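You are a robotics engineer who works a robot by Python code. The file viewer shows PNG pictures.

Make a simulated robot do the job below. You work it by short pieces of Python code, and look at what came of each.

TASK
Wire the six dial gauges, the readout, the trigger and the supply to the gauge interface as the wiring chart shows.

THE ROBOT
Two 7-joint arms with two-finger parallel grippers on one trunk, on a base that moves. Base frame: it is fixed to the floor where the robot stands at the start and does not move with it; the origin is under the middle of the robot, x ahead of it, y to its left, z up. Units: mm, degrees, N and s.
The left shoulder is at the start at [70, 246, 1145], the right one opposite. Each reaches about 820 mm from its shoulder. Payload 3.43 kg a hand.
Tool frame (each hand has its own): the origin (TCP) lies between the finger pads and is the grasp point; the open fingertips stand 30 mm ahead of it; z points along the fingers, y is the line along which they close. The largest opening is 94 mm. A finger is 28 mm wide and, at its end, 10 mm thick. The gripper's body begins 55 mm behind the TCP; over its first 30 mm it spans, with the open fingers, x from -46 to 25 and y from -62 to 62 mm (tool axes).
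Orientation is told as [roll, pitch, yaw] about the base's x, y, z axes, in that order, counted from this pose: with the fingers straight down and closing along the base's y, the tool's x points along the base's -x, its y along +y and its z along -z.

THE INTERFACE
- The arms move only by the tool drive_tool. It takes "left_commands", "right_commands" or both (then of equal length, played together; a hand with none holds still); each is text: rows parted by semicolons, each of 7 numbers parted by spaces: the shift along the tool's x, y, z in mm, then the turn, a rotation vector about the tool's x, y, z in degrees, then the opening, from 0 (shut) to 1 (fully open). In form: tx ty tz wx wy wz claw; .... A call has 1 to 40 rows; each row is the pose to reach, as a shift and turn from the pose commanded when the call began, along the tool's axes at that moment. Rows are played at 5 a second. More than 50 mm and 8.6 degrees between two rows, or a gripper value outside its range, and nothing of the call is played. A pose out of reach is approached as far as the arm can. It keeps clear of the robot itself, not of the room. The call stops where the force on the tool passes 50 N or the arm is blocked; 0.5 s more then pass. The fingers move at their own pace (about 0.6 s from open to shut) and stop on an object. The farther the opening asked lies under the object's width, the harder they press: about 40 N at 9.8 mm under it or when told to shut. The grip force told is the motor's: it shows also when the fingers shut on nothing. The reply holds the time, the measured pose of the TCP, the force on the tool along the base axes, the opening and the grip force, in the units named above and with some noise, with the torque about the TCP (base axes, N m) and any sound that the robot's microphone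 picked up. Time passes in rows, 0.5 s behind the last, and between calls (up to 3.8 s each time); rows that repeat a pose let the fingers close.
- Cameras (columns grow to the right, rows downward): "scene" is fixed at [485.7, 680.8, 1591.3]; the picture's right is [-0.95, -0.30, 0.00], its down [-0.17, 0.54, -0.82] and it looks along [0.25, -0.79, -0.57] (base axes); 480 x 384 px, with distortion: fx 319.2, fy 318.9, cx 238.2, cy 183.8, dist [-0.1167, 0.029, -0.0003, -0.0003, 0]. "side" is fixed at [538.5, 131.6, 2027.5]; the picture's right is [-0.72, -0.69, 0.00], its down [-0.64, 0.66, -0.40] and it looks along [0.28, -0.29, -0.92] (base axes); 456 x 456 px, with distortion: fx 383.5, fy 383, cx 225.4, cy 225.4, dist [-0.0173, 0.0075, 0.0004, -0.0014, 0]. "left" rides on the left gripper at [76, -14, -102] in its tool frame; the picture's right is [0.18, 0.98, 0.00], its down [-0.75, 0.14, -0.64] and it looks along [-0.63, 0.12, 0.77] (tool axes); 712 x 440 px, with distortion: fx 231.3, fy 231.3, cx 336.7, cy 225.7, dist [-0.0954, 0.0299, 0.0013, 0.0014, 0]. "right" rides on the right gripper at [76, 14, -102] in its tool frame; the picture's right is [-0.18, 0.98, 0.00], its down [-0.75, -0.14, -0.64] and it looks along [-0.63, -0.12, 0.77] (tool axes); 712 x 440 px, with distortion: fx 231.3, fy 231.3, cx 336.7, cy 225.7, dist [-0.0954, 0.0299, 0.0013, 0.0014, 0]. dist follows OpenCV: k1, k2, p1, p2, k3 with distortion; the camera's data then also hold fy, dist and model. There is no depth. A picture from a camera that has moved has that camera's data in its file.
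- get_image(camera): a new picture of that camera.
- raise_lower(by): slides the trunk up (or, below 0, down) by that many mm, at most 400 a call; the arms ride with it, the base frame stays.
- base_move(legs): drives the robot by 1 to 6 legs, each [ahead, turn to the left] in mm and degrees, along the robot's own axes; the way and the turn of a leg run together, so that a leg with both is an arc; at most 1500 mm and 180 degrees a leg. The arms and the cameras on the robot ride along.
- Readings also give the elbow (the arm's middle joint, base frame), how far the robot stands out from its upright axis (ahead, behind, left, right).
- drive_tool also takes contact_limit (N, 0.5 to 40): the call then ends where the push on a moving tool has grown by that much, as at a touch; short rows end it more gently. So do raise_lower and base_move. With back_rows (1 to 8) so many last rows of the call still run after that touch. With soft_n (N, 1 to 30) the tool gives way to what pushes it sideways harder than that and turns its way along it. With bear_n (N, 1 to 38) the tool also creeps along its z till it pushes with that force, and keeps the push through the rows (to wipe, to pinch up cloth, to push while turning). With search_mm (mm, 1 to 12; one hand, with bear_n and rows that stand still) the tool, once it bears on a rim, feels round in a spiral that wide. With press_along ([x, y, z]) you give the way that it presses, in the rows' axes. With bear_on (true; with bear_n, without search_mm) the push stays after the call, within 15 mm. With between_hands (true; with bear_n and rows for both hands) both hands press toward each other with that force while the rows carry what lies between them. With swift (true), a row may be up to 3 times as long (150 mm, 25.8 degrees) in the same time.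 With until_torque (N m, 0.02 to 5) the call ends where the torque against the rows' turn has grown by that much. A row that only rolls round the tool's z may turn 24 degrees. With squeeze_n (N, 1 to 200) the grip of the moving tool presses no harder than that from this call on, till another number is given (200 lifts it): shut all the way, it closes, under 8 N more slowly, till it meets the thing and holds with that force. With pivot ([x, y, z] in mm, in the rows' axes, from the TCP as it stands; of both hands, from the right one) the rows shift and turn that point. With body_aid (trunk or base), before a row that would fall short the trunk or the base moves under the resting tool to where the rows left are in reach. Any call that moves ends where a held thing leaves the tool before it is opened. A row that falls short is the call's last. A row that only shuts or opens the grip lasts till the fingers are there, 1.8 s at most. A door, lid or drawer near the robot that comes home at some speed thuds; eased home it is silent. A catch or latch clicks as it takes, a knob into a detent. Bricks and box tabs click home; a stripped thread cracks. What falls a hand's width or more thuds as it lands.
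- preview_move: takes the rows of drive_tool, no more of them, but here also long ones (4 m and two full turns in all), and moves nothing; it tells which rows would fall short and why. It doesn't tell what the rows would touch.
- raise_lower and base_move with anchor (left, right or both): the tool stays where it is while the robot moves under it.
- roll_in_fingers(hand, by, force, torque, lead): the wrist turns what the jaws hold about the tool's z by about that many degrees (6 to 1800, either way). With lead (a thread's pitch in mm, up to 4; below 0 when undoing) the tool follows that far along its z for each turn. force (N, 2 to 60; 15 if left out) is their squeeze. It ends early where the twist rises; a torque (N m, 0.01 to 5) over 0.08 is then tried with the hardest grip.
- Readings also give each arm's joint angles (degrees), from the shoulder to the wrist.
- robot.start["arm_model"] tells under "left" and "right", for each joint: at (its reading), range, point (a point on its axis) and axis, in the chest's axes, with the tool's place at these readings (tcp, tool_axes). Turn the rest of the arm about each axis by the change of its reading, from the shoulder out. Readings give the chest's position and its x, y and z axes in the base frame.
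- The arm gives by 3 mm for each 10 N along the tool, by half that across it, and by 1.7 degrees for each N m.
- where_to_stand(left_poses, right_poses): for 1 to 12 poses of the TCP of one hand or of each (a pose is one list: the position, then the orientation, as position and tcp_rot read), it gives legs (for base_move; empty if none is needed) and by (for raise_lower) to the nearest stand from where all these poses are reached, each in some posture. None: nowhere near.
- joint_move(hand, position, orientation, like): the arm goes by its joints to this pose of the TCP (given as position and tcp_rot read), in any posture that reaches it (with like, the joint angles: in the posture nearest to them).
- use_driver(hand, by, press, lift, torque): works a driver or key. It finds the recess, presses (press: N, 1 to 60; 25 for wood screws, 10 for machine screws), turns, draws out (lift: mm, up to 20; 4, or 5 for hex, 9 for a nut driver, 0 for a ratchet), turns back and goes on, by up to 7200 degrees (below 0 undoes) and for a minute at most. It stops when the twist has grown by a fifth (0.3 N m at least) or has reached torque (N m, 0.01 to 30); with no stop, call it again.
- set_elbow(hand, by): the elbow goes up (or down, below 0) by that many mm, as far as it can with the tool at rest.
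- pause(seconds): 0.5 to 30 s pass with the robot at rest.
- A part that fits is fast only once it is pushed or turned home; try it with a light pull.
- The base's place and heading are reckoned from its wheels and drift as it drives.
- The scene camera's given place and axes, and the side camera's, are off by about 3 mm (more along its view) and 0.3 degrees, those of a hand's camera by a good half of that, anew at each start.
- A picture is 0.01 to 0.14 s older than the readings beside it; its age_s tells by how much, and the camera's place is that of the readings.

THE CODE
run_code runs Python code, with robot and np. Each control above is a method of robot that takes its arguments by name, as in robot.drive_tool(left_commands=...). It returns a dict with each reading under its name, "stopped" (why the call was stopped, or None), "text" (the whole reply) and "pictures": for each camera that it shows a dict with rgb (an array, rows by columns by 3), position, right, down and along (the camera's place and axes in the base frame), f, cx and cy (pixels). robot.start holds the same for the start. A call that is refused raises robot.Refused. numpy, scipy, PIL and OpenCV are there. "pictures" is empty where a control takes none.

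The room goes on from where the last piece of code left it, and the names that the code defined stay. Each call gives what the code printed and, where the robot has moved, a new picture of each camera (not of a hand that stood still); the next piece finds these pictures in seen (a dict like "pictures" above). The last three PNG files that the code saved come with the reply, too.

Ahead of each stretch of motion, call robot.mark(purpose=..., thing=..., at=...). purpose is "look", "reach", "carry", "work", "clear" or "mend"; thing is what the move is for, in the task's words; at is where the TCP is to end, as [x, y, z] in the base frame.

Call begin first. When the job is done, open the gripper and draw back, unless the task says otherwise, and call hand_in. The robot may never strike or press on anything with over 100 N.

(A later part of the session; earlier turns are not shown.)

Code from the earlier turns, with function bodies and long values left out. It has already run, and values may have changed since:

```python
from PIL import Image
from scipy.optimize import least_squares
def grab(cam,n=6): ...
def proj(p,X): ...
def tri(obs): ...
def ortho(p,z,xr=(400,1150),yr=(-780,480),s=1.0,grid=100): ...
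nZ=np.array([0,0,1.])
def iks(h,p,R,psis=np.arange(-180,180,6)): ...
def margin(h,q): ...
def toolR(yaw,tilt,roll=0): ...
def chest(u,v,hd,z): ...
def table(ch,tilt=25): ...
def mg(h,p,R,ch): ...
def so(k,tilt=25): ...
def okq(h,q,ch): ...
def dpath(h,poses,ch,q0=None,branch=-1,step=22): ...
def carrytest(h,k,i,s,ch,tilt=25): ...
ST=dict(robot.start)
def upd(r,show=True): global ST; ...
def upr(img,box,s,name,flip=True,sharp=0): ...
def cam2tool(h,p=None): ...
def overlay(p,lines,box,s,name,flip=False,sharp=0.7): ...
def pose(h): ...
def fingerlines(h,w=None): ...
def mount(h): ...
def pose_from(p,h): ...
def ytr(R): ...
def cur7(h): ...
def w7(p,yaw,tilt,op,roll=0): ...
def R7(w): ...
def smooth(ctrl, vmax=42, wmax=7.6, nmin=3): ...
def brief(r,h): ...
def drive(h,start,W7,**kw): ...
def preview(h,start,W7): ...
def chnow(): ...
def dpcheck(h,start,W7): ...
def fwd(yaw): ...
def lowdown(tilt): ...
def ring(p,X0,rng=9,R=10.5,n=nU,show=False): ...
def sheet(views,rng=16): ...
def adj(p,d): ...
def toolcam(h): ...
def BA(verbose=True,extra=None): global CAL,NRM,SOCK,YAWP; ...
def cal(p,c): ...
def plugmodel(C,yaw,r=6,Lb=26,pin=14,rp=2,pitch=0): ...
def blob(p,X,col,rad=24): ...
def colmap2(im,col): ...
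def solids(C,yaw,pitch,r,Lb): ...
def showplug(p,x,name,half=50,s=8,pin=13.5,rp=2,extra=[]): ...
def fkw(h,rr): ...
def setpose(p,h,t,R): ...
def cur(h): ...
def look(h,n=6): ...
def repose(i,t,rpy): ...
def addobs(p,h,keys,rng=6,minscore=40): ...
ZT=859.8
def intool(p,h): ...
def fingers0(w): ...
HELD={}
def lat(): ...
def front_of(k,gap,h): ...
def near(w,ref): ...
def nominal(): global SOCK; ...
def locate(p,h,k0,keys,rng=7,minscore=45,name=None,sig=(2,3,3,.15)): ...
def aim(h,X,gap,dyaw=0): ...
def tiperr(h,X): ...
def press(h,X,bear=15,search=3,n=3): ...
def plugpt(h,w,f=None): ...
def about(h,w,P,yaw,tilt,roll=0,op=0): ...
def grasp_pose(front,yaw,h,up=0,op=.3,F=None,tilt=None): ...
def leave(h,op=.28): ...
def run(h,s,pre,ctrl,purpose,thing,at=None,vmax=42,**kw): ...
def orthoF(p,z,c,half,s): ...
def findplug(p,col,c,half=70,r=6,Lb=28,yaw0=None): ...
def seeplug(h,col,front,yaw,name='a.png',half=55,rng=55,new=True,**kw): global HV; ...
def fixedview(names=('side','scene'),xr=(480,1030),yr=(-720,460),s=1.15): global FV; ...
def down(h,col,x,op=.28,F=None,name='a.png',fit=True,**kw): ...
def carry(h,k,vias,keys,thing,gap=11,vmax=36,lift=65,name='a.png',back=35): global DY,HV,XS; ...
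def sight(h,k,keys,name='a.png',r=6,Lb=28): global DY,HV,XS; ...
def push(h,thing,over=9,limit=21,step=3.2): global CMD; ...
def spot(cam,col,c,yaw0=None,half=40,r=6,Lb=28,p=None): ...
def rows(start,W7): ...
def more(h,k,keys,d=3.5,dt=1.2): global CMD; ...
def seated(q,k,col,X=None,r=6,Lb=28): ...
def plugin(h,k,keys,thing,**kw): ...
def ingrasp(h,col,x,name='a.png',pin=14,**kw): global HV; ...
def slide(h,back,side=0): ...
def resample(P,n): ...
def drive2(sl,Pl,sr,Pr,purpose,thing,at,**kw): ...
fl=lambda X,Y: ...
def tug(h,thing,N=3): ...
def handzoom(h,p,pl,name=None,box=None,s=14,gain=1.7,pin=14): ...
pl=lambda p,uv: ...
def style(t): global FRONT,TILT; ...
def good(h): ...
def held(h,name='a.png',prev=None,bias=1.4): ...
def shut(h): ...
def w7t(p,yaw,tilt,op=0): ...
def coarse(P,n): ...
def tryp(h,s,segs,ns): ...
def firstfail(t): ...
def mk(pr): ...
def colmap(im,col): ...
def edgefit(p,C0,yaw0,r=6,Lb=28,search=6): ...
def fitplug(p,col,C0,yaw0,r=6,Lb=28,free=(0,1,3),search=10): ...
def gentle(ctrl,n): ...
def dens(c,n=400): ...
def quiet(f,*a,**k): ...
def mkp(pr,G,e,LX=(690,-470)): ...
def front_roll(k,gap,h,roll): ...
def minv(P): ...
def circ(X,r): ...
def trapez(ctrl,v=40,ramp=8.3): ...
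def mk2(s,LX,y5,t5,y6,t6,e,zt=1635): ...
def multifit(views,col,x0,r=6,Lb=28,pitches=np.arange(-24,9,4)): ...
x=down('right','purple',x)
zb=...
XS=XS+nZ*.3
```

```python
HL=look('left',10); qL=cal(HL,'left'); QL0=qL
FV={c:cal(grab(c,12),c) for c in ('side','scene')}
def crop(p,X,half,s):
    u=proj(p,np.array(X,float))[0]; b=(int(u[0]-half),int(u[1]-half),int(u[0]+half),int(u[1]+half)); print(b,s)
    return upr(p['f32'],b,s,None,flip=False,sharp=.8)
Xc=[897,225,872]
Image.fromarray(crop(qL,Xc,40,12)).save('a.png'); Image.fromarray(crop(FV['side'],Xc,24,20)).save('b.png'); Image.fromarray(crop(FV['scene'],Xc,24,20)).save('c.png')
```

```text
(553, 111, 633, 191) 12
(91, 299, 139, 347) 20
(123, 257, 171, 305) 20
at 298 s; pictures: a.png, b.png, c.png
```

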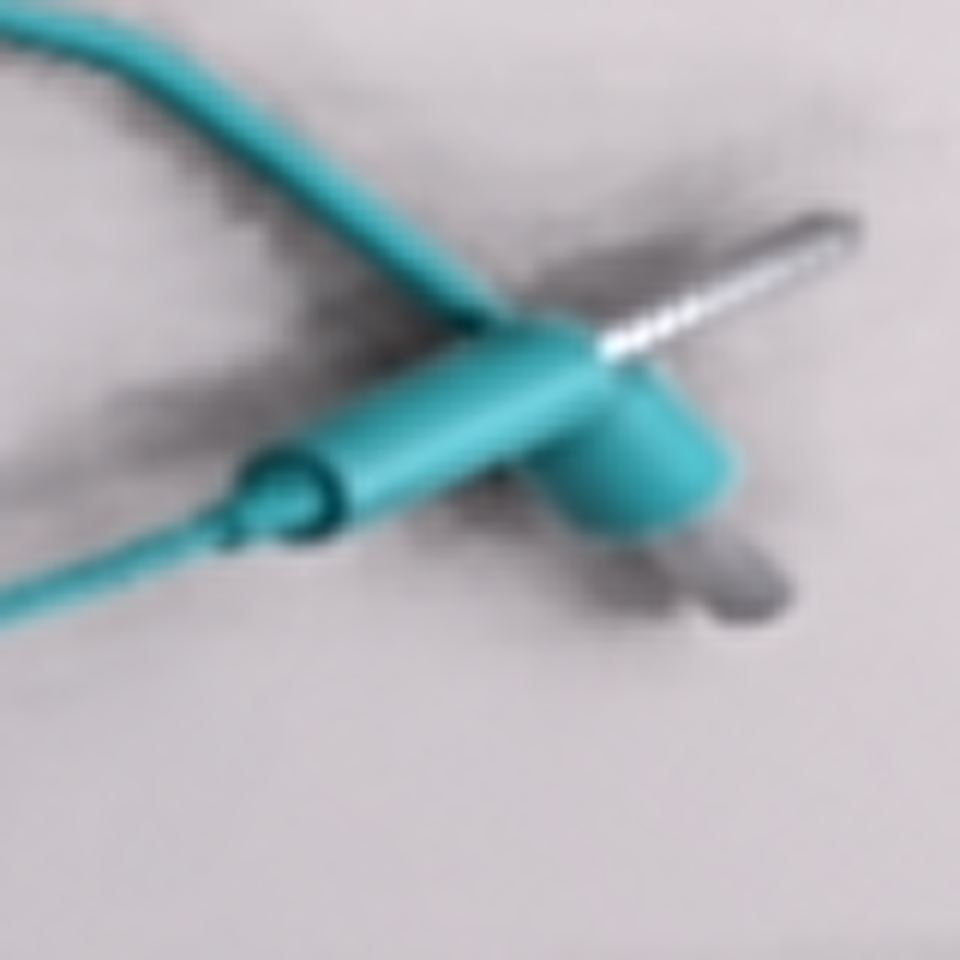

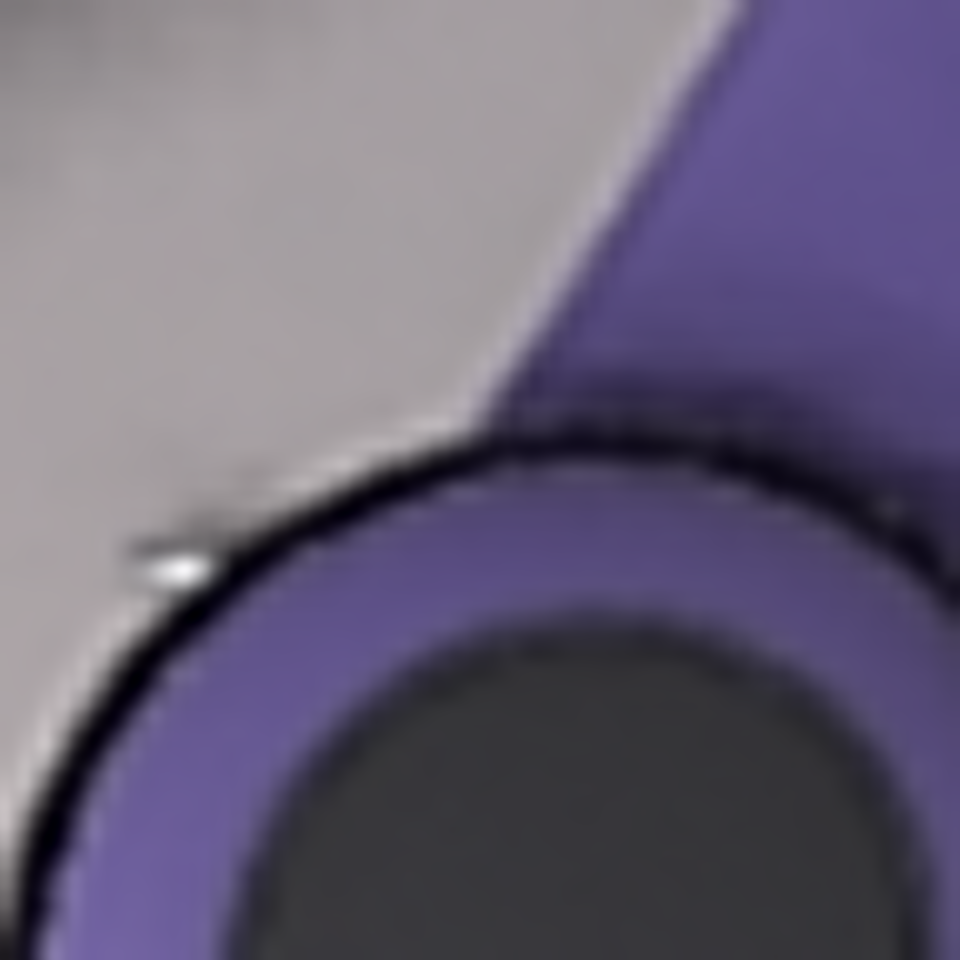

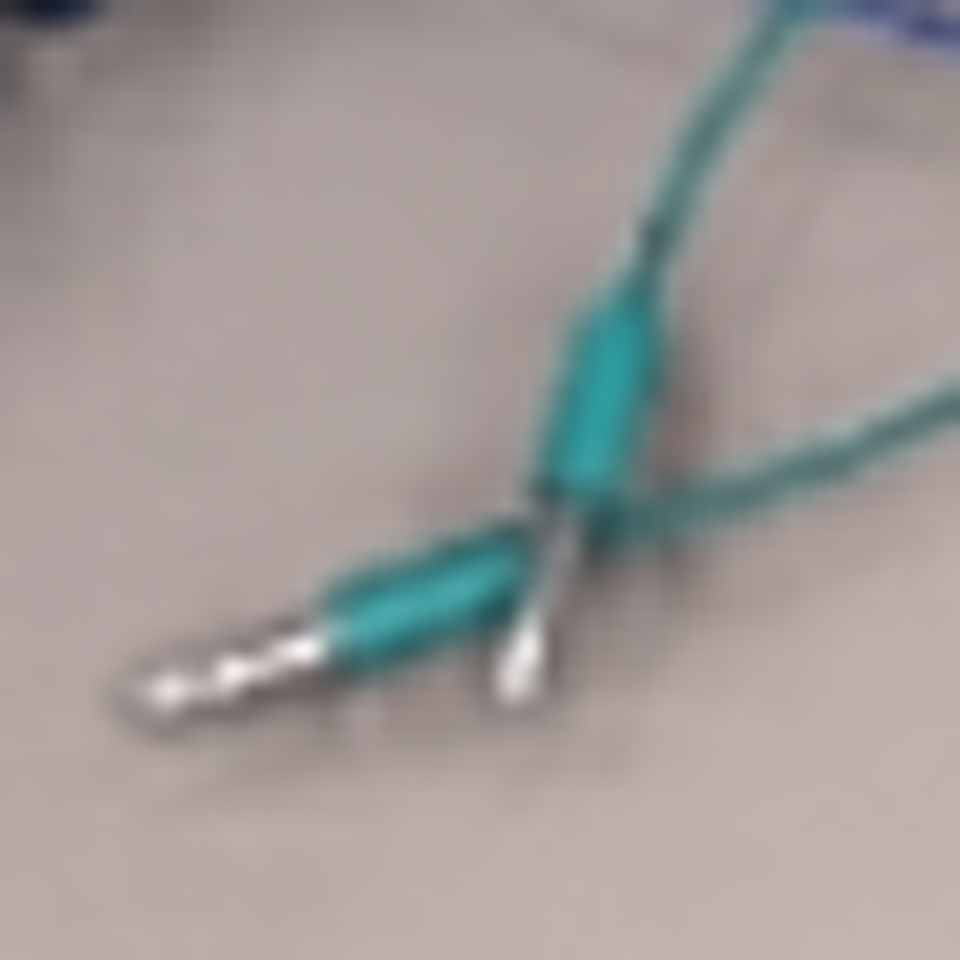

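```python
def px(b,s,u): return np.array(b[:2])+(np.array(u,float)+.5)/s-.5
bl,bs_=(553,111),(123,257)
pts={'t1 tip':((850,225),(512,695)),'t1 front':((560,362),(575,495)),'t1 rear':((295,495),(620,322)),'t1 relief':((228,525),(650,255)),
     't0 tip':((748,595),(135,700)),'t0 front':((660,490),(345,640))}
T3={}
for k,(a,b) in pts.items():
    X,e=tri([(qL,px(bl,12,a)),(FV['scene'],px(bs_,20,b))]); T3[k]=X; print(k,np.round(X-[0,0,ZT],1),np.round(e,1))
for a,b in (('t1 tip','t1 rear'),('t1 tip','t1 front'),('t1 front','t1 rear'),('t0 tip','t0 front')):
    d=T3[a]-T3[b]; print(a,b,'len %.1f yaw %.1f pitch %.1f'%(np.linalg.norm(d),np.degrees(np.arctan2(d[1],d[0])),np.degrees(np.arcsin(d[2]/np.linalg.norm(d)))))
```

```text
t1 tip [878.2 252.1   7.6] [2.3 2.3]
t1 front [883.3 223.6  14.4] [2.4 2.4]
t1 rear [890.3 197.4  18.9] [2.2 2.2]
t1 relief [890.1 187.9  22.6] [2.3 2.3]
t0 tip [927.7 269.5   5.8] [2.6 2.6]
t0 front [907.2 250.6   6.4] [0.9 0.9]
t1 tip t1 rear len 57.1 yaw 102.5 pitch -11.4
t1 tip t1 front len 29.7 yaw 100.2 pitch -13.1
t1 front t1 rear len 27.5 yaw 105.0 pitch -9.5
t0 tip t0 front len 27.9 yaw 42.6 pitch -1.1
at 298 s; pictures: none, as the robot has not moved
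```

```python
ortho(FV['side'],ZT+6,(450,1030),(-760,100),1.6,50).save('a.png')
s=cur7('left'); sr,orr,ur=leave('right')
PH=-11.; YT=102.5; FT=T3['t1 front']+[-1.5,-1,0]
def tealgrasp(front,yaw,ph,rel=14,F=25.,dn=25.,up=0,op=.33):
    d=fwd(yaw)*np.cos(np.radians(ph))+nZ*np.sin(np.radians(ph)); n=nZ*np.cos(np.radians(ph))-fwd(yaw)*np.sin(np.radians(ph))
    return w7(front-d*F+n*dn+nZ*up,yaw,rel+ph,op)
G=tealgrasp(FT,YT,PH); g=tealgrasp(FT,YT,PH,up=36); print(G,G[2]-lowdown(G[4])-ZT)
PL=smooth([s,w7t([830,40,1060],25,3,.33),w7t([885,185,1000],90,3,.33),g])
HELD['left']=dict(front=25,pin=30,down=25,tilt=14,r=7.5,Lb=32); eT=front_of('TRIG',11,'left')
def mkt(pr,G,e,XY,LX,zt=1690):
    y1,y2,y3,y4,t1,t2,t3,t4,y5,t5,y6,t6=pr; X,Y=XY
    up1=smooth([G,w7t(G[:3]+[0,-8,80],G[3]-6,G[4]+2),w7t([(X+G[0])/2+10,(Y+G[1])/2,1080],(G[3]+y1)/2,(G[4]+t1)/2-4),w7t([X+25,Y+10,1190],y1,t1),w7t([X+25,Y+10,1310],(y1+y2)/2,(t1+t2)/2),w7t([X+15,Y+5,1420],y2,t2)],vmax=34)
    up2=smooth([up1[-1],w7t([X,Y,1540],y3,t3),w7t([X,Y,zt],y4,t4)],vmax=18)
    tr=trapez([up2[-1],w7t([(X+LX[0])/2+12,(Y+LX[1])/2,zt+5],(y4+y5)/2,(t4+t5)/2),w7t([LX[0],LX[1],zt-35],y5,t5)])
    dn=smooth([tr[-1],w7t([LX[0],LX[1],zt-110],y5,t5-4),w7t([780,-375,1420],y6,t6),w7t([830,-240,1210],-25,35),w7t(e[:3]-NRM*48+[0,-3,45],-10,e[4]+1),e],vmax=32)
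    return up1,up2,tr,dn
def search(mkf,pre,npre,s,base,sg,N=40,seed=0):
    rng=np.random.default_rng(seed); bst=None; base=np.array(base,float)
    for it in range(N):
        pr=base+(rng.normal(size=len(base))*sg if it else 0)
        t=quiet(tryp,'left',s,pre+list(mkf(pr)),npre+[10,4,8,40-22-sum(npre)]); ff=firstfail(t); nf=0 if ff==99 else t.split('(')[0].count(',')+1; sc=ff-nf*.3
        if bst is None or sc>bst[0]: bst=(sc,pr,t); base=base*.3+pr*.7
        if ff==99: break
    print(it,bst[0],np.round(bst[1]),bst[2][:170]); return bst
B_={}
for XY,LX in (((790,-20),(670,-500)),((790,-20),(660,-470))):
    B_[XY,LX]=search(lambda pr:mkt(pr,G,eT,XY,LX),[PL,[g,G]],[7,1],s,[35,-5,-10,-15,35,70,85,92,-70,92,-64,68],np.array([15,15,15,15,8,8,6,6,10,7,10,8]))
```

```text
[886.1  203.33 903.47 102.5    3.     0.     0.33] 12.982817869520659
39 28.4 [  0.  -8. -29. -26.  31.  67.  87.  98. -71. 102. -71.  71.] left hand would fall short: row 29, 30 (row 29: the arm would meet the robot's body; short by 21.0 mm and 2.0 degrees; another posture of the arm reaches the last pose; w
2 99.0 [  0.  -8. -29. -26.  31.  67.  87.  98. -71. 102. -71.  71.] every row is in reach
at 298 s; pictures: scene, side, a.png
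```

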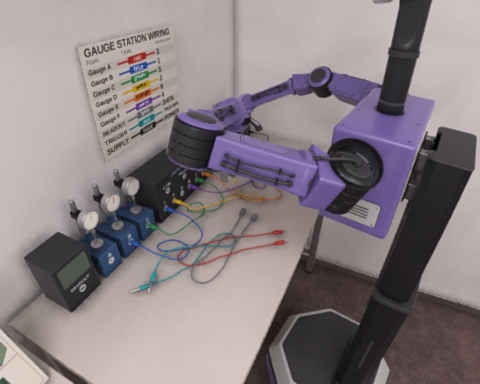

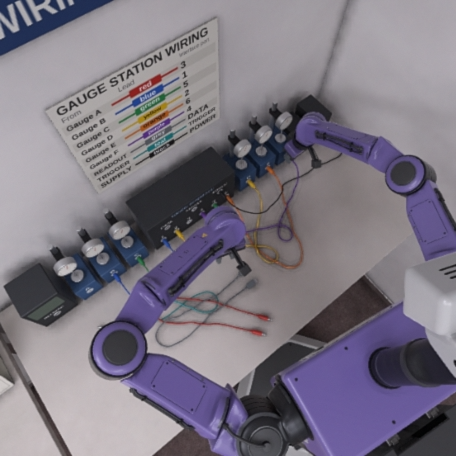

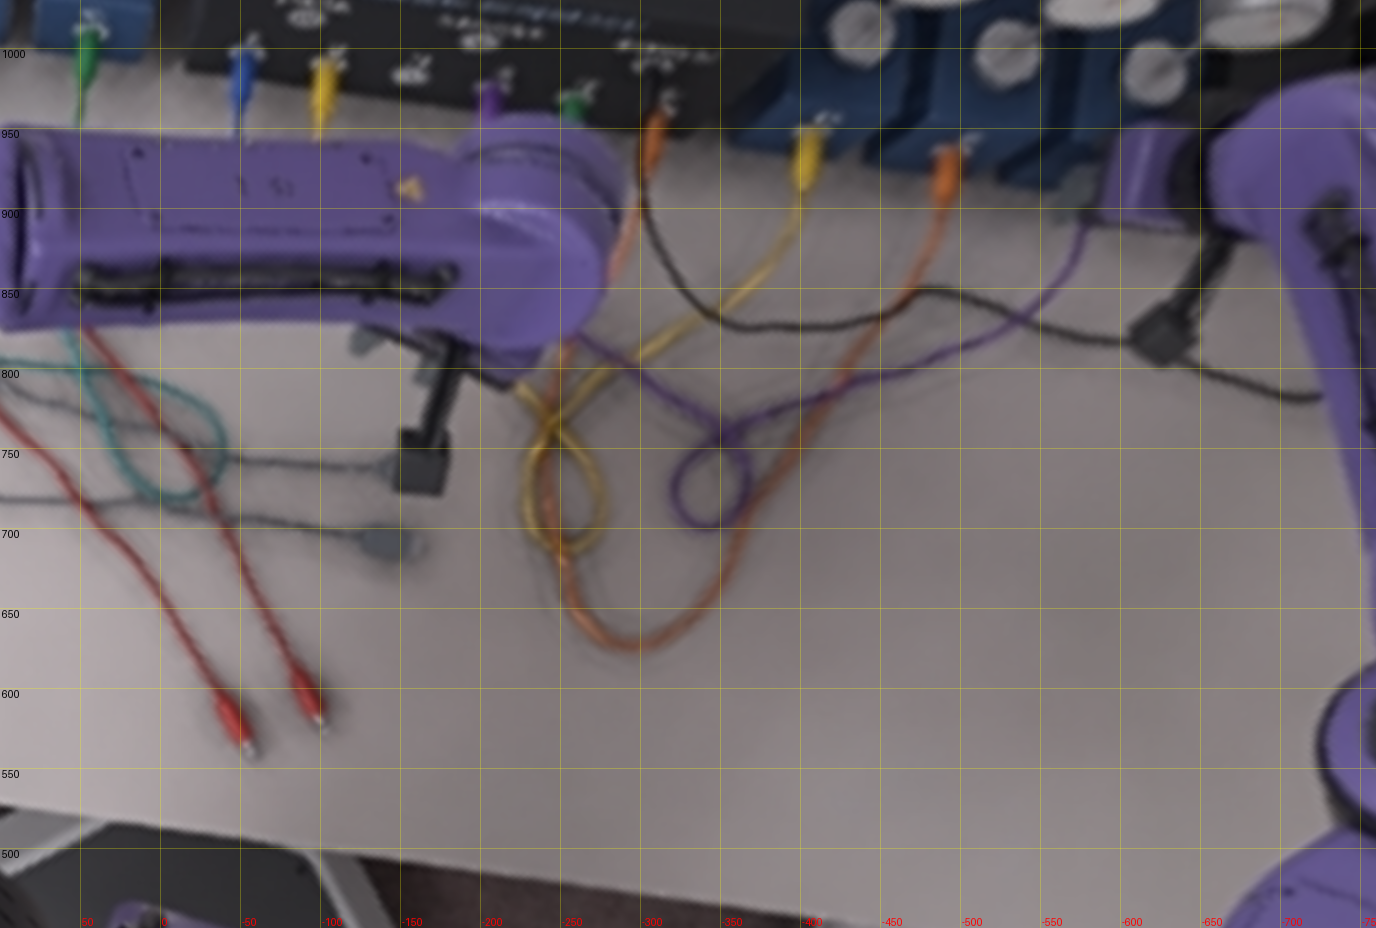

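```python
PRT=B_[(790,-20),(660,-470)][1].copy()
s=cur7('left'); sr,orr,ur=leave('right')
pk=w7t([600,-610,1090],-10,12,.33)
Pl=smooth([s,w7t([830,40,1060],25,3,.33),w7t([885,185,1000],90,3,.33),g]); print(len(Pl))
Pr=list(smooth([orr,ur,w7t([760,-580,1060],-9,12,.3),pk],vmax=22)); Pr=np.array([orr,orr]+Pr); print(len(Pr))
r=drive2(s,Pl,sr,Pr,'reach','teal lead plug (right hand clears gauge F)',G[:3])
HV=look('left',10); q=cal(HV,'left'); QH=q; print(cur7('left')-g)
x1=np.r_[FT,YT,PH,7.5,32]; x0=np.r_[T3['t0 front'][:2]+[-1.5,-1],ZT+7.5,43,0,7.5,32]
showplug(q,x1,'a.png',70,7,pin=30,rp=3.2,extra=plugmodel(x0[:3],x0[3],7.5,32,30,3.2,0))
```

```text
20
20
preview 20 every row is in reach
t=304.2 stop=None pos=[885.6, 204.9, 939.7] rot=[-0.1, -3.0, 102.4] F=[-0.5, 0.1, -0.4] T=[0.01, 0.0, -0.01] w=30.2 g=0.1 q=[117.5, 69.3, 37.1, 96.5, -63.3, -76.5, 163.0] el=[636.4, 355.1, 1282.1] chest=[305.4, -75.9, 1245.1]
   >> left joints allow a turn about the tool's z of: [340.0, -10.0] | right joints allow a turn about the tool's z of: [120.0, -220.0]
t=304.2 stop=None pos=[596.2, -610.1, 1094.9] rot=[0.2, -11.4, -10.0] F=[0.4, -0.5, 0.1] T=[0.0, 0.0, 0.01] w=30.8 g=0.2 q=[167.4, 98.8, 22.9, 117.0, -59.7, -112.1, 53.0] el=[232.3, -609.9, 1207.1] chest=[305.4, -75.9, 1245.1]
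   >> left joints allow a turn about the tool's z of: [340.0, -10.0] | right joints allow a turn about the tool's z of: [120.0, -220.0]
[-0.5   1.57  0.23 -0.11  0.   -0.1   0.  ]
at 304 s; pictures: scene, right, left, side, a.png
```

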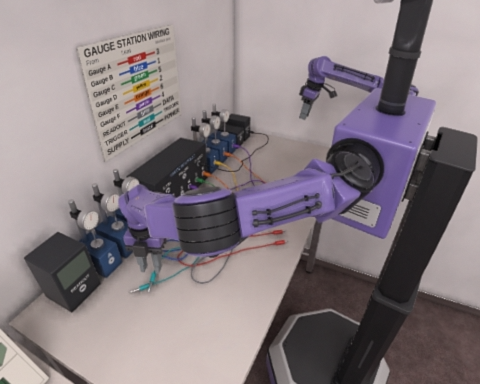

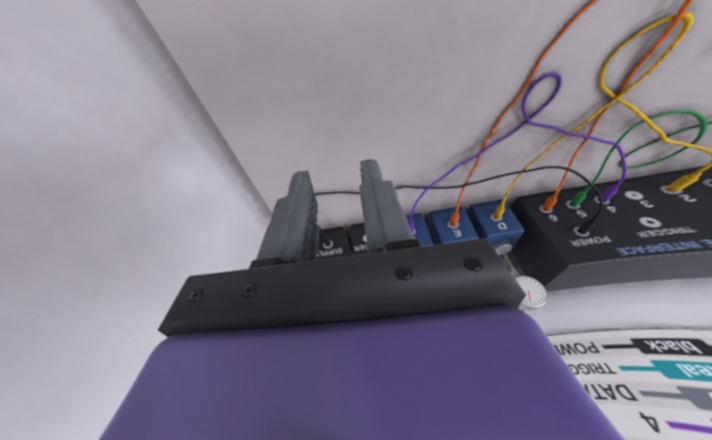

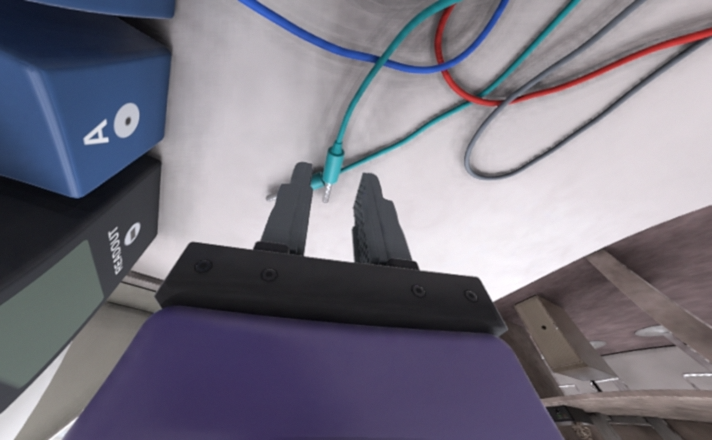

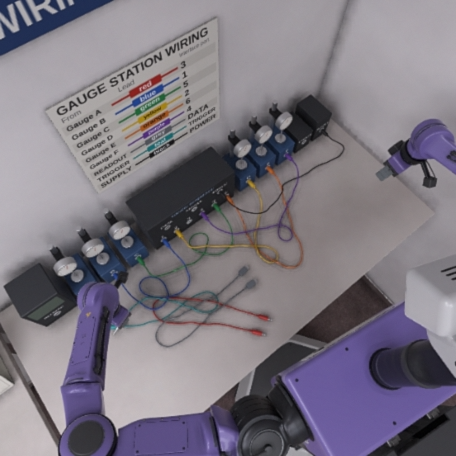

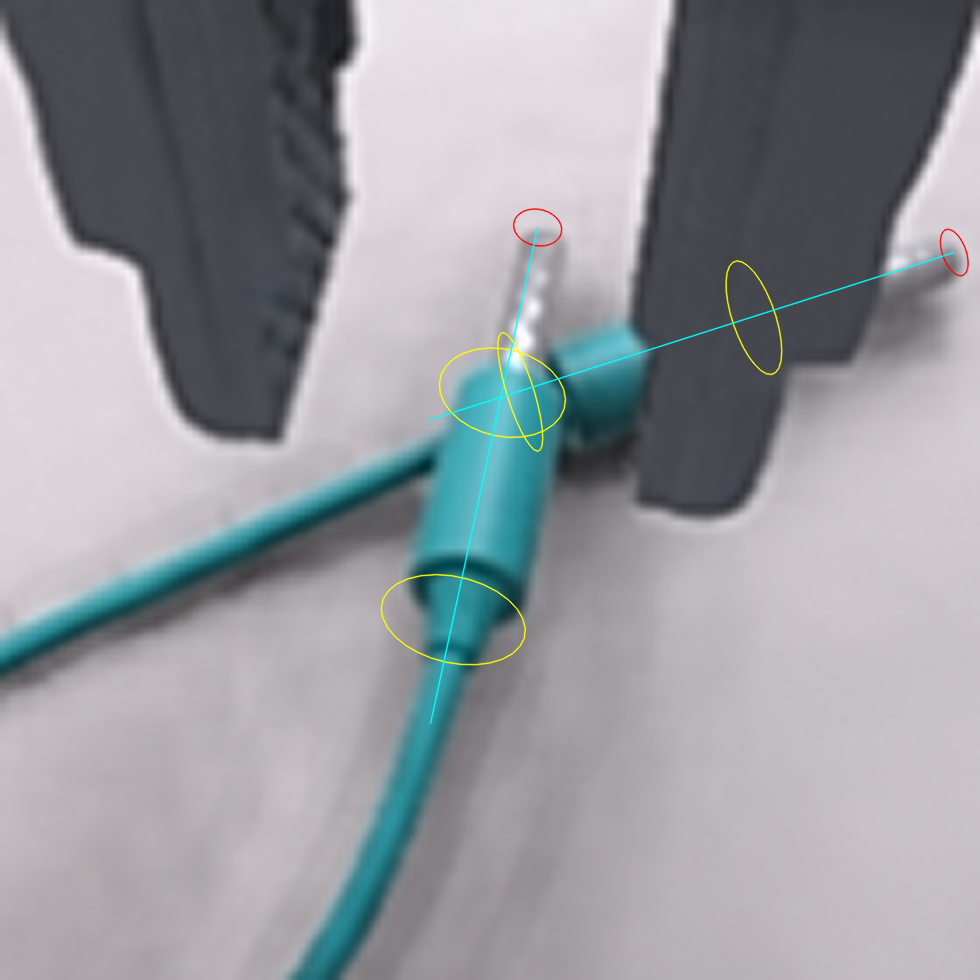

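```python
u=proj(QH,x1[:3]-fwd(x1[3])*12)[0]; bh=(int(u[0]-70),int(u[1]-70),int(u[0]+70),int(u[1]+70))
def pxf(b,s,u): return np.array([b[2],b[3]])-(np.array(u,float)+.5)/s-.5
def dirv(y,p): return fwd(y)*np.cos(np.radians(p))+nZ*np.sin(np.radians(p))
OBS=[(0,1,'tip',pxf(bh,7,(540,246)),.6),(0,1,'front',pxf(bh,7,(507,400)),.6),(0,1,'rear',pxf(bh,7,(469,592)),.4),(0,0,'rear',pxf(bh,7,(572,402)),.8),(0,0,'tip',pxf(bh,7,(950,258)),1),
     (1,1,'tip',px(bl,12,(838,232)),.6),(1,1,'front',px(bl,12,(556,364)),.7),(1,1,'rear',px(bl,12,(295,495)),.3),(1,0,'front',px(bl,12,(655,488)),.8),(1,0,'tip',px(bl,12,(748,595)),.5),
     (2,1,'tip',px(bs_,20,(512,688)),.5),(2,1,'front',px(bs_,20,(577,488)),.5),(2,1,'rear',px(bs_,20,(620,332)),.5),(2,0,'tip',px(bs_,20,(140,698)),.7),(2,0,'front',px(bs_,20,(345,638)),.5),(2,0,'rear',px(bs_,20,(525,570)),.8)]
VW=[QH,QL0,FV['scene']]
def resf(v):
    out=[]
    for vi,pi_,k,uv,sg in OBS:
        C,d=(v[:3],dirv(v[3],v[4])) if pi_ else (np.r_[v[5:7],ZT+6],dirv(v[7],0)); X=C+d*{'tip':v[8],'front':0,'rear':-28}[k]
        out+=list((proj(VW[vi],X)[0]+([0,0] if vi==0 else v[7+2*vi:9+2*vi])-uv)/sg)
    return np.r_[out,v[9:11]/1.,v[11:13]/1.5]
so=least_squares(resf,np.r_[FT,YT,PH,907,250,43,30,0,0,0,0]); v=so.x; print(np.round(v,2),v[2]-ZT); print(np.round(np.sqrt(np.diag(np.linalg.inv(so.jac.T@so.jac))),2)); print(np.round(so.fun,1))
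x1=np.r_[v[:5],6,28]; ex=plugmodel(np.r_[v[5:7],ZT+6],v[7],6,28,v[8],3.2,0)
showplug(QH,x1,'a.png',50,10,pin=v[8],rp=3.2,extra=ex); showplug(QL0,x1,'b.png',40,12,pin=v[8],rp=3.2,extra=ex)
```

```text
[882.81 222.62 873.89 102.73 -11.36 907.72 249.47  45.22  27.59   0.45  -1.21  -1.02  -0.07] 14.091356308338845
[0.27 0.48 0.73 0.52 0.74 0.47 0.48 0.87 0.6  0.32 0.38 0.24 0.29]
[-0.1  0.5 -0.5  0.6 -0.  -0.2  0.9  0.1  0.6 -0.7 -0.5 -0.1 -0.3  0.3  0.  -0.2 -0.7  0.1  0.8  0.7  1.3 -0.4 -0.1  1.2  0.6 -1.1 -0.4  0.8 -1.4
 -0.1  0.2 -0.3  0.5 -1.2 -0.7 -0. ]
at 304 s; pictures: a.png, b.png
```

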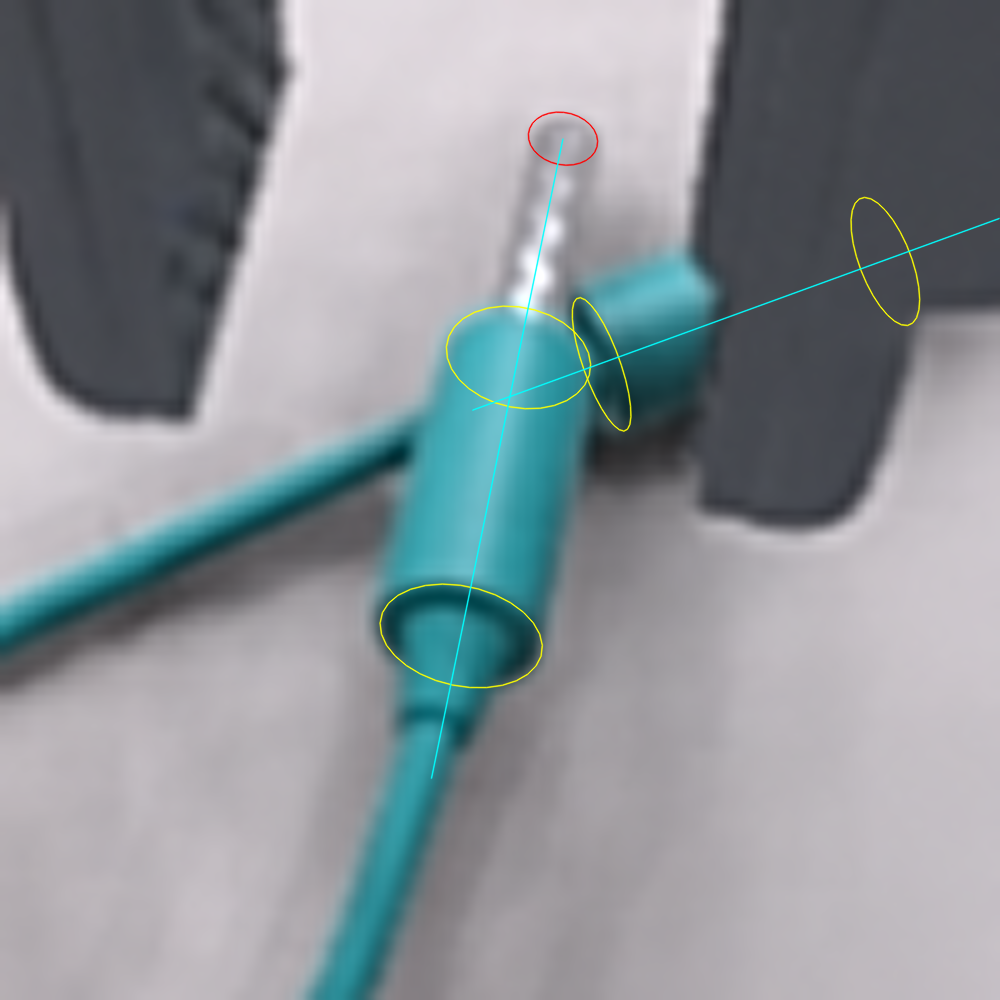

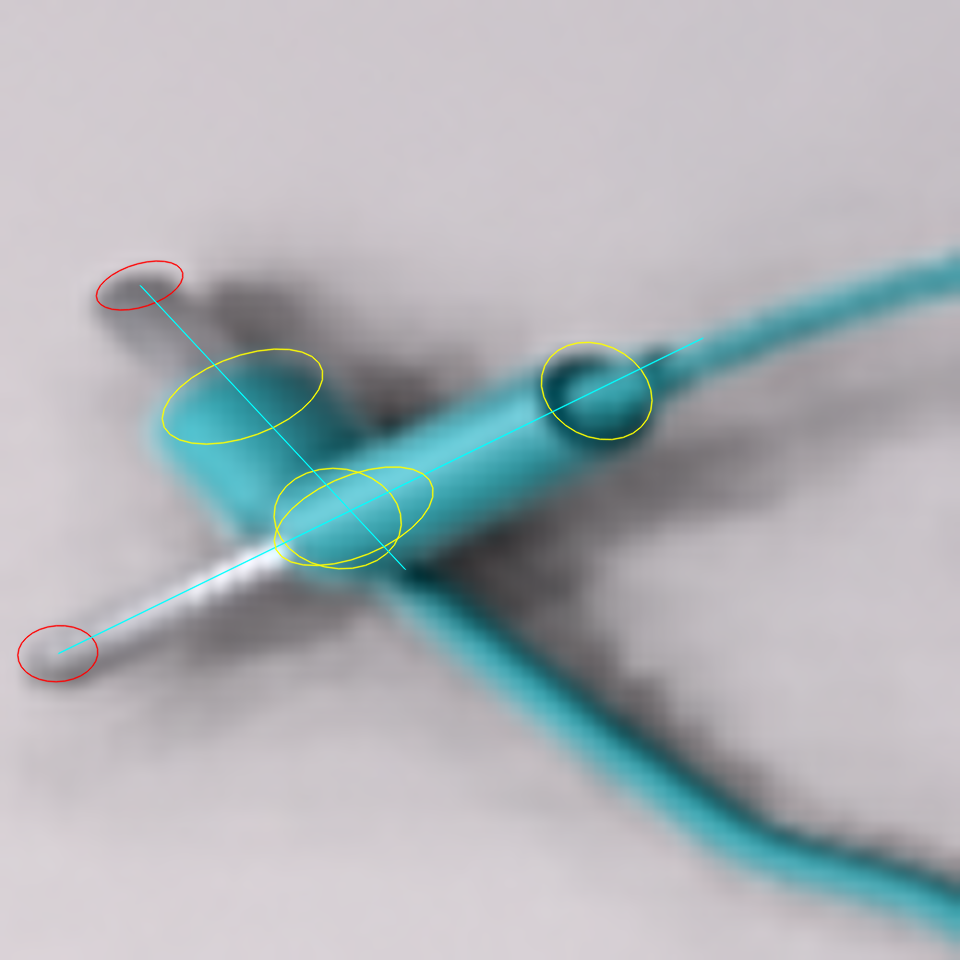

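```python
s=cur7('left'); G=near(tealgrasp(v[:3],v[3],v[4],rel=12,F=23.,dn=22.4,op=.28),s[3]); print(G,G[2]-lowdown(G[4])-ZT)
path=[]
hh=s[2]-G[2]
for dz,t in [(hh*.8,.4),(hh*.58,.75),(hh*.38,.95),(hh*.2,1),(3.5,1),(1,1),(0,1)]:
    w=s+(G-s)*t; w[2]=G[2]+dz; path.append(w)
robot.mark(purpose='reach',thing='teal lead plug',at=[round(float(a),1) for a in G[:3]])
r=drive('left',s,path,contact_limit=3); m=cur7('left'); print('off',m[:6]-G[:6])
HV=look('left',10); QG=cal(HV,'left'); showplug(QG,x1,'a.png',50,10,pin=v[8],rp=3.2,extra=ex)
t,R=HV['tcp']; d=dirv(v[3],v[4]); l=np.cross(nZ,fwd(v[3])); n=np.cross(d,l); print('front/side/down',(v[:3]-t)@d,(v[:3]-t)@l,(t-v[:3])@n,'rel tilt',m[4]-v[4])
```

```text
[886.81 204.93 900.38 102.73   0.64   0.     0.28] 10.430075913857763
t=306.5 stop=None pos=[886.9, 204.9, 902.3] rot=[-0.1, -0.7, 102.6] F=[0.0, 0.5, -0.4] T=[0.02, 0.01, 0.03] w=27.3 g=0.1 q=[109.9, 68.0, 39.2, 93.2, -65.3, -68.3, 158.9] el=[644.3, 348.3, 1267.7] chest=[305.5, -76.5, 1246.7]
   >> left joints allow a turn about the tool's z of: [330.0, -100.0]
off [ 0.09 -0.03  1.92 -0.13  0.06 -0.1 ]
front/side/down 23.507324873276033 0.16509403530322725 24.17780384596526 rel tilt 12.063043866023225
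at 307 s; pictures: scene, left, side, a.png
```

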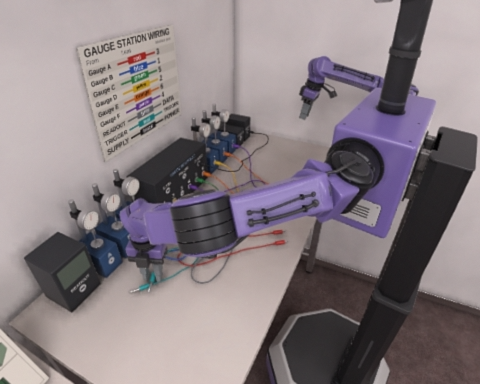

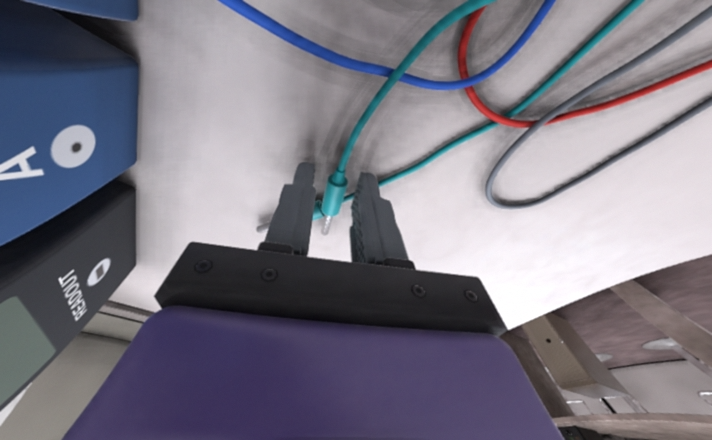

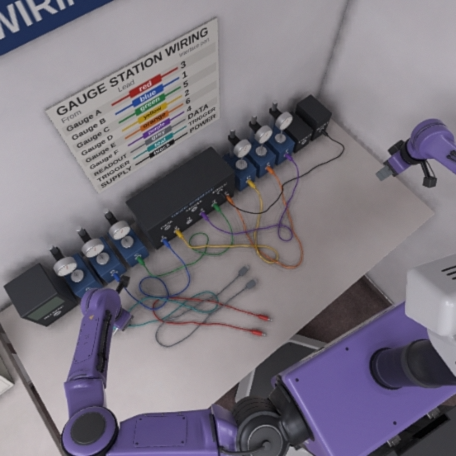

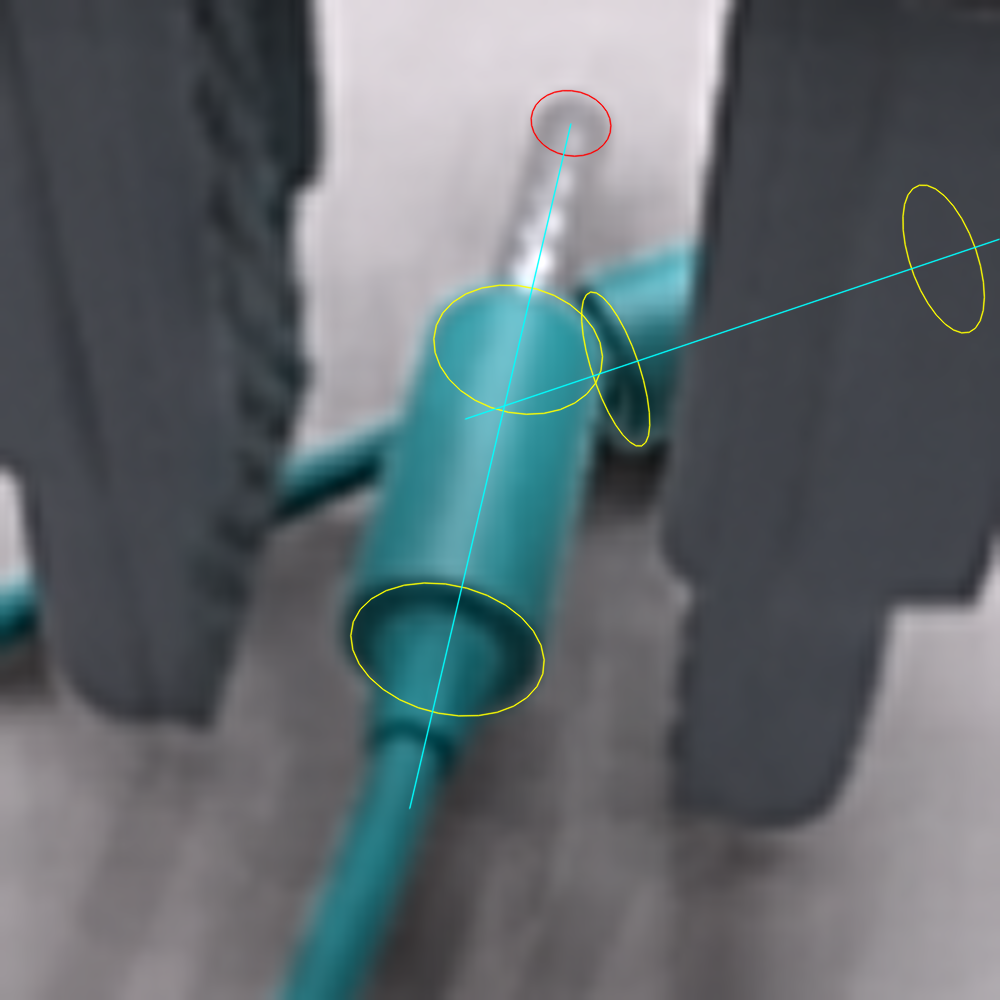

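```python
HELD['left']=dict(front=23.7,pin=30,down=24.0,tilt=12.1,r=6,Lb=28)
zb=shut('left'); Image.fromarray(zb).save('c.png')
s=cur7('left'); s[6]=0; G=s.copy(); eT=front_of('TRIG',11,'left')
up1,up2,tr,dn=mkt(PRT,G,eT,(790,-20),(660,-470)); t=tryp('left',s,[up1,up2,tr,dn],[15,5,9,11])
if firstfail(t)!=99:
    b=search(lambda pr:mkt(pr,G,eT,(790,-20),(660,-470)),[],[],s,PRT,np.array([8,8,8,8,5,5,4,4,6,5,6,5]),seed=3); PRT=b[1]; t=b[2]; up1,up2,tr,dn=mkt(PRT,G,eT,(790,-20),(660,-470))
print(ST['left_gripper_width'],len(up1))
if firstfail(t)==99 and ST['left_gripper_width']>8 and preview('left',s,up1):
    robot.mark(purpose='carry',thing='teal lead: draw it out of the tangle and take its plug to the TRIGGER port',at=[round(float(a),1) for a in front_of('TRIG',-30,'left')[:3]])
    r=drive('left',s,up1)
    p=grab('scene',4); Image.fromarray(p['rgb']).crop((60,60,360,360)).resize((1200,1200),Image.BICUBIC).save('a.png')
    HV=look('left'); held('left','c.png',prev=zb,bias=.4)
```

```text
t=307.1 stop=None pos=[887.0, 204.9, 902.1] rot=[-0.1, -0.7, 102.6] F=[-0.7, 0.6, -0.3] T=[-0.01, -0.01, -0.01] w=11.3 g=40.4 q=[109.9, 68.0, 39.2, 93.2, -65.3, -68.2, 158.8] el=[644.3, 348.3, 1267.7] chest=[305.6, -76.6, 1246.7]
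   >> left joints allow a turn about the tool's z of: [330.0, -100.0]
[15, 20, 29, 40] every row is in reach
11.3 25
preview 25 rows: every row is in reach
t=312.6 stop=None pos=[809.1, -12.9, 1417.9] rot=[-0.3, -67.1, -8.0] F=[0.5, -0.4, 0.6] T=[0.02, 0.0, 0.0] w=11.3 g=39.8 q=[153.4, 57.7, 74.4, 126.3, -74.1, -101.5, 106.0] el=[596.3, 330.1, 1400.2] chest=[305.8, -76.7, 1245.0]
   >> left joints allow a turn about the tool's z of: [280.0, -70.0]
at 313 s; pictures: scene, left, side, a.png, c.png
```

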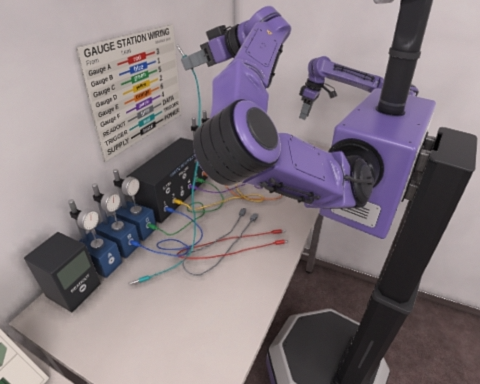

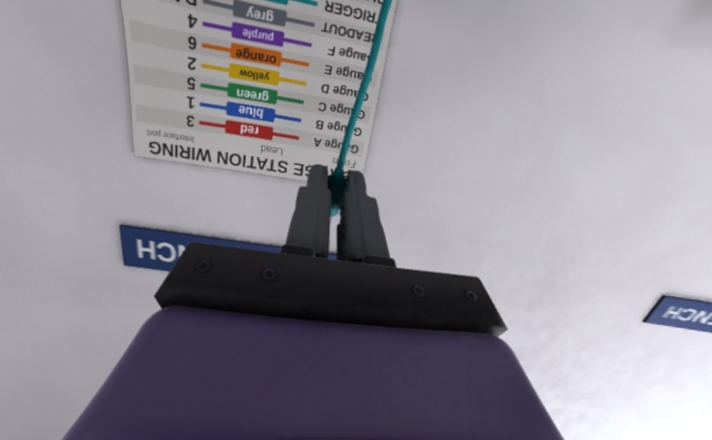

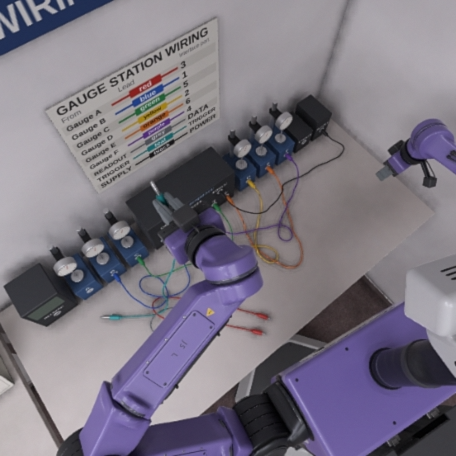

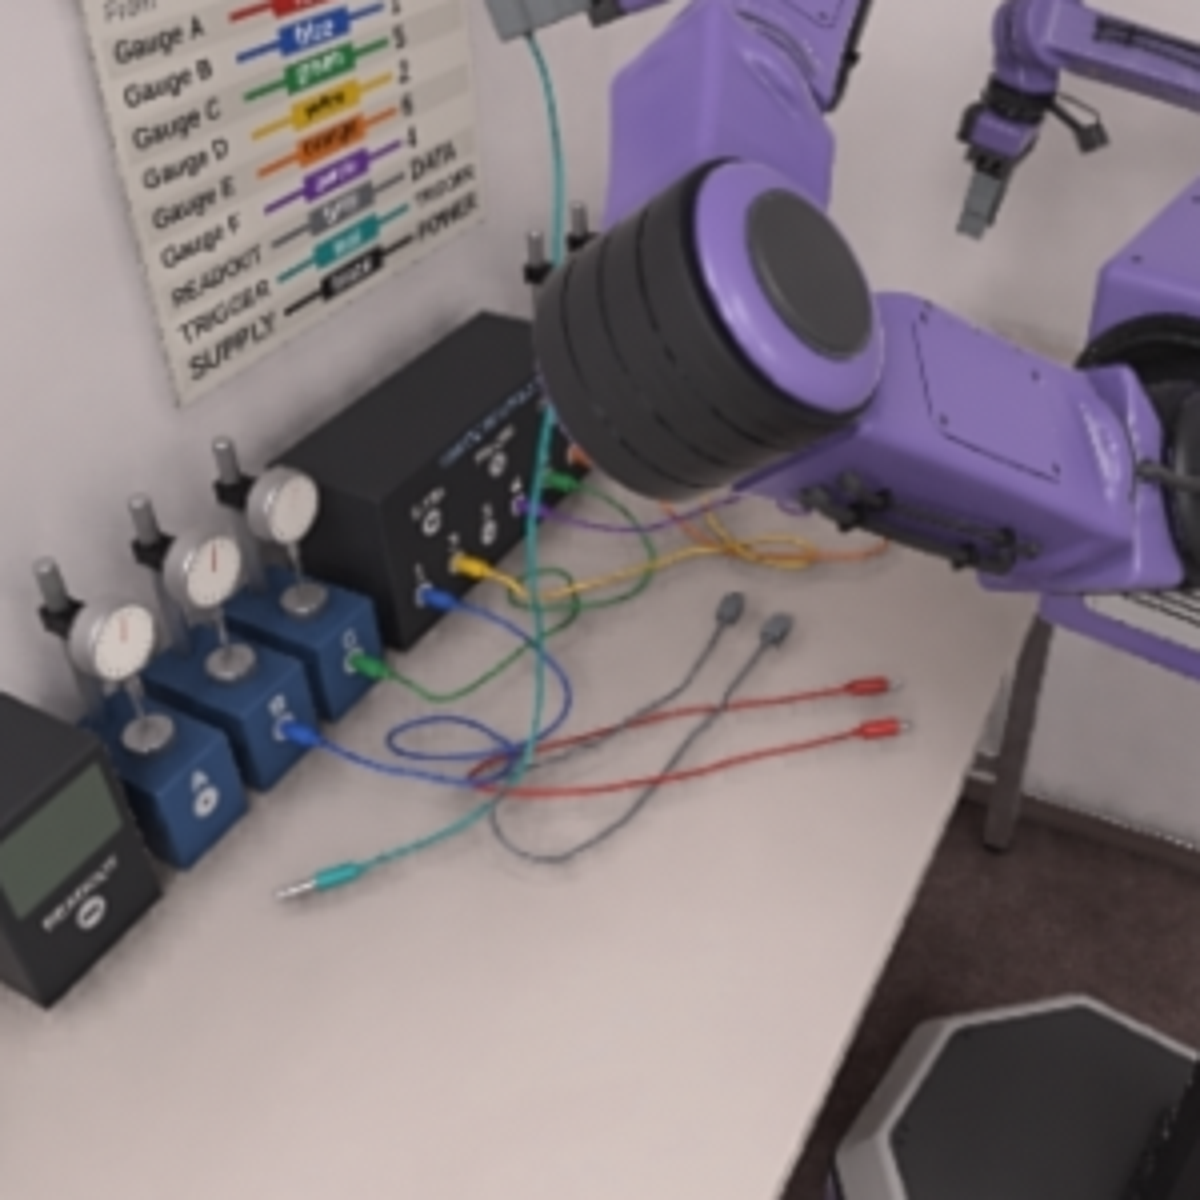

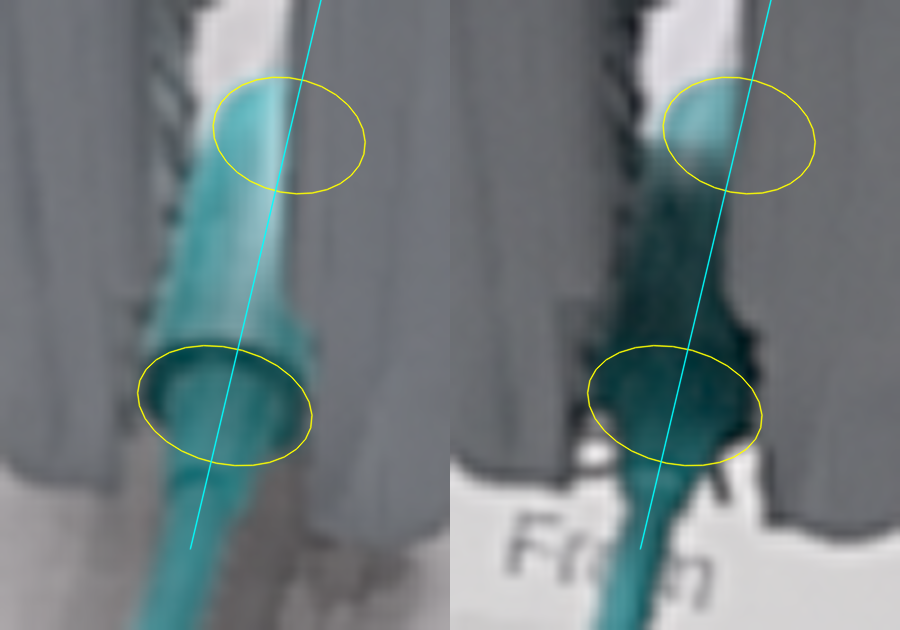

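```python
def heldlines(h):
    g=HELD[h]; t,R=pose(h); M=R@toolR(0,g['tilt']).T
    return [(t+np.atleast_2d(L_)@M.T,c) for L_,c in plugmodel(np.array([g['front'],g.get('side',0),-g['down']]),0,g['r'],g['Lb'],g['pin'],3.2,0)]
def heldview(h,cams,name,half=22,s=18):
    ims=[]
    for c in cams:
        p=cal(look(c) if c in ('left','right') else grab(c,8),c); Ls=heldlines(h); u=proj(p,Ls[1][0].mean(0))[0]; Hh,Ww=p['rgb'].shape[:2]; u=np.clip(u,half,[Ww-half,Hh-half]).astype(int)
        ims.append(overlay(p,Ls,(u[0]-half,u[1]-half,u[0]+half,u[1]+half),s,None))
    Image.fromarray(np.hstack(ims)).save(name)
heldview('left',['scene','side'],'b.png')
s=cur7('left'); s[6]=0; y1,y2,y3,y4,t1,t2,t3,t4,y5,t5,y6,t6=PRT
def mk3(s,XY,LX,pr,e,zt=1700):
    y3,y4,t3,t4,y5,t5,y6,t6=pr; X,Y=XY
    up2=smooth([s,w7t([X+5,Y,1540],y3,t3),w7t([X,Y,zt],y4,t4)],vmax=17)
    tr=trapez([up2[-1],w7t([(X+LX[0])/2+12,(Y+LX[1])/2,zt],(y4+y5)/2,(t4+t5)/2),w7t([LX[0],LX[1],zt-40],y5,t5)])
    dn=smooth([tr[-1],w7t([LX[0],LX[1],zt-120],y5,t5-4),w7t([770,-360,1420],y6,t6),w7t([825,-235,1210],-25,35),w7t(e[:3]-NRM*48+[0,-3,45],-10,e[4]+1),e],vmax=32)
    return up2,tr,dn
rng=np.random.default_rng(0); p0=np.array([-12,-15,85,96,-71,102,-68,71.])
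for it in range(30):
    pr=p0+(rng.normal(size=8)*6 if it else 0); up2,tr,dn=mk3(s,(805,45),(660,-470),pr,eT); t=quiet(tryp,'left',s,[up2,tr,dn],[8,16,16])
    if firstfail(t)==99: break
print(it,pr,t[:200]); PR3=pr
if firstfail(t)==99 and preview('left',s,up2):
    r=drive('left',s,up2); ims=[]
    for i in range(2):
        p=robot.get_image(camera='scene')['pictures']['scene']; ims.append(np.array(Image.fromarray(p['rgb']).crop((90,120,300,340)).resize((735,770),Image.BICUBIC)))
    Image.fromarray(np.hstack(ims)).save('a.png')
```

```text
0 [-12. -15.  85.  96. -71. 102. -68.  71.] every row is in reach
preview 20 rows: every row is in reach
t=317.2 stop=None pos=[802.1, 42.2, 1700.7] rot=[-179.8, -83.9, 165.0] F=[-0.8, 0.6, -0.1] T=[-0.01, 0.04, 0.0] w=11.3 g=40.2 q=[154.0, 51.5, 94.3, 93.7, -88.7, -86.0, 70.5] el=[589.6, 312.0, 1430.5] chest=[305.8, -76.6, 1245.4]
   >> left joints allow a turn about the tool's z of: [240.0, -100.0]
at 317 s; pictures: scene, left, side, b.png, a.png
```

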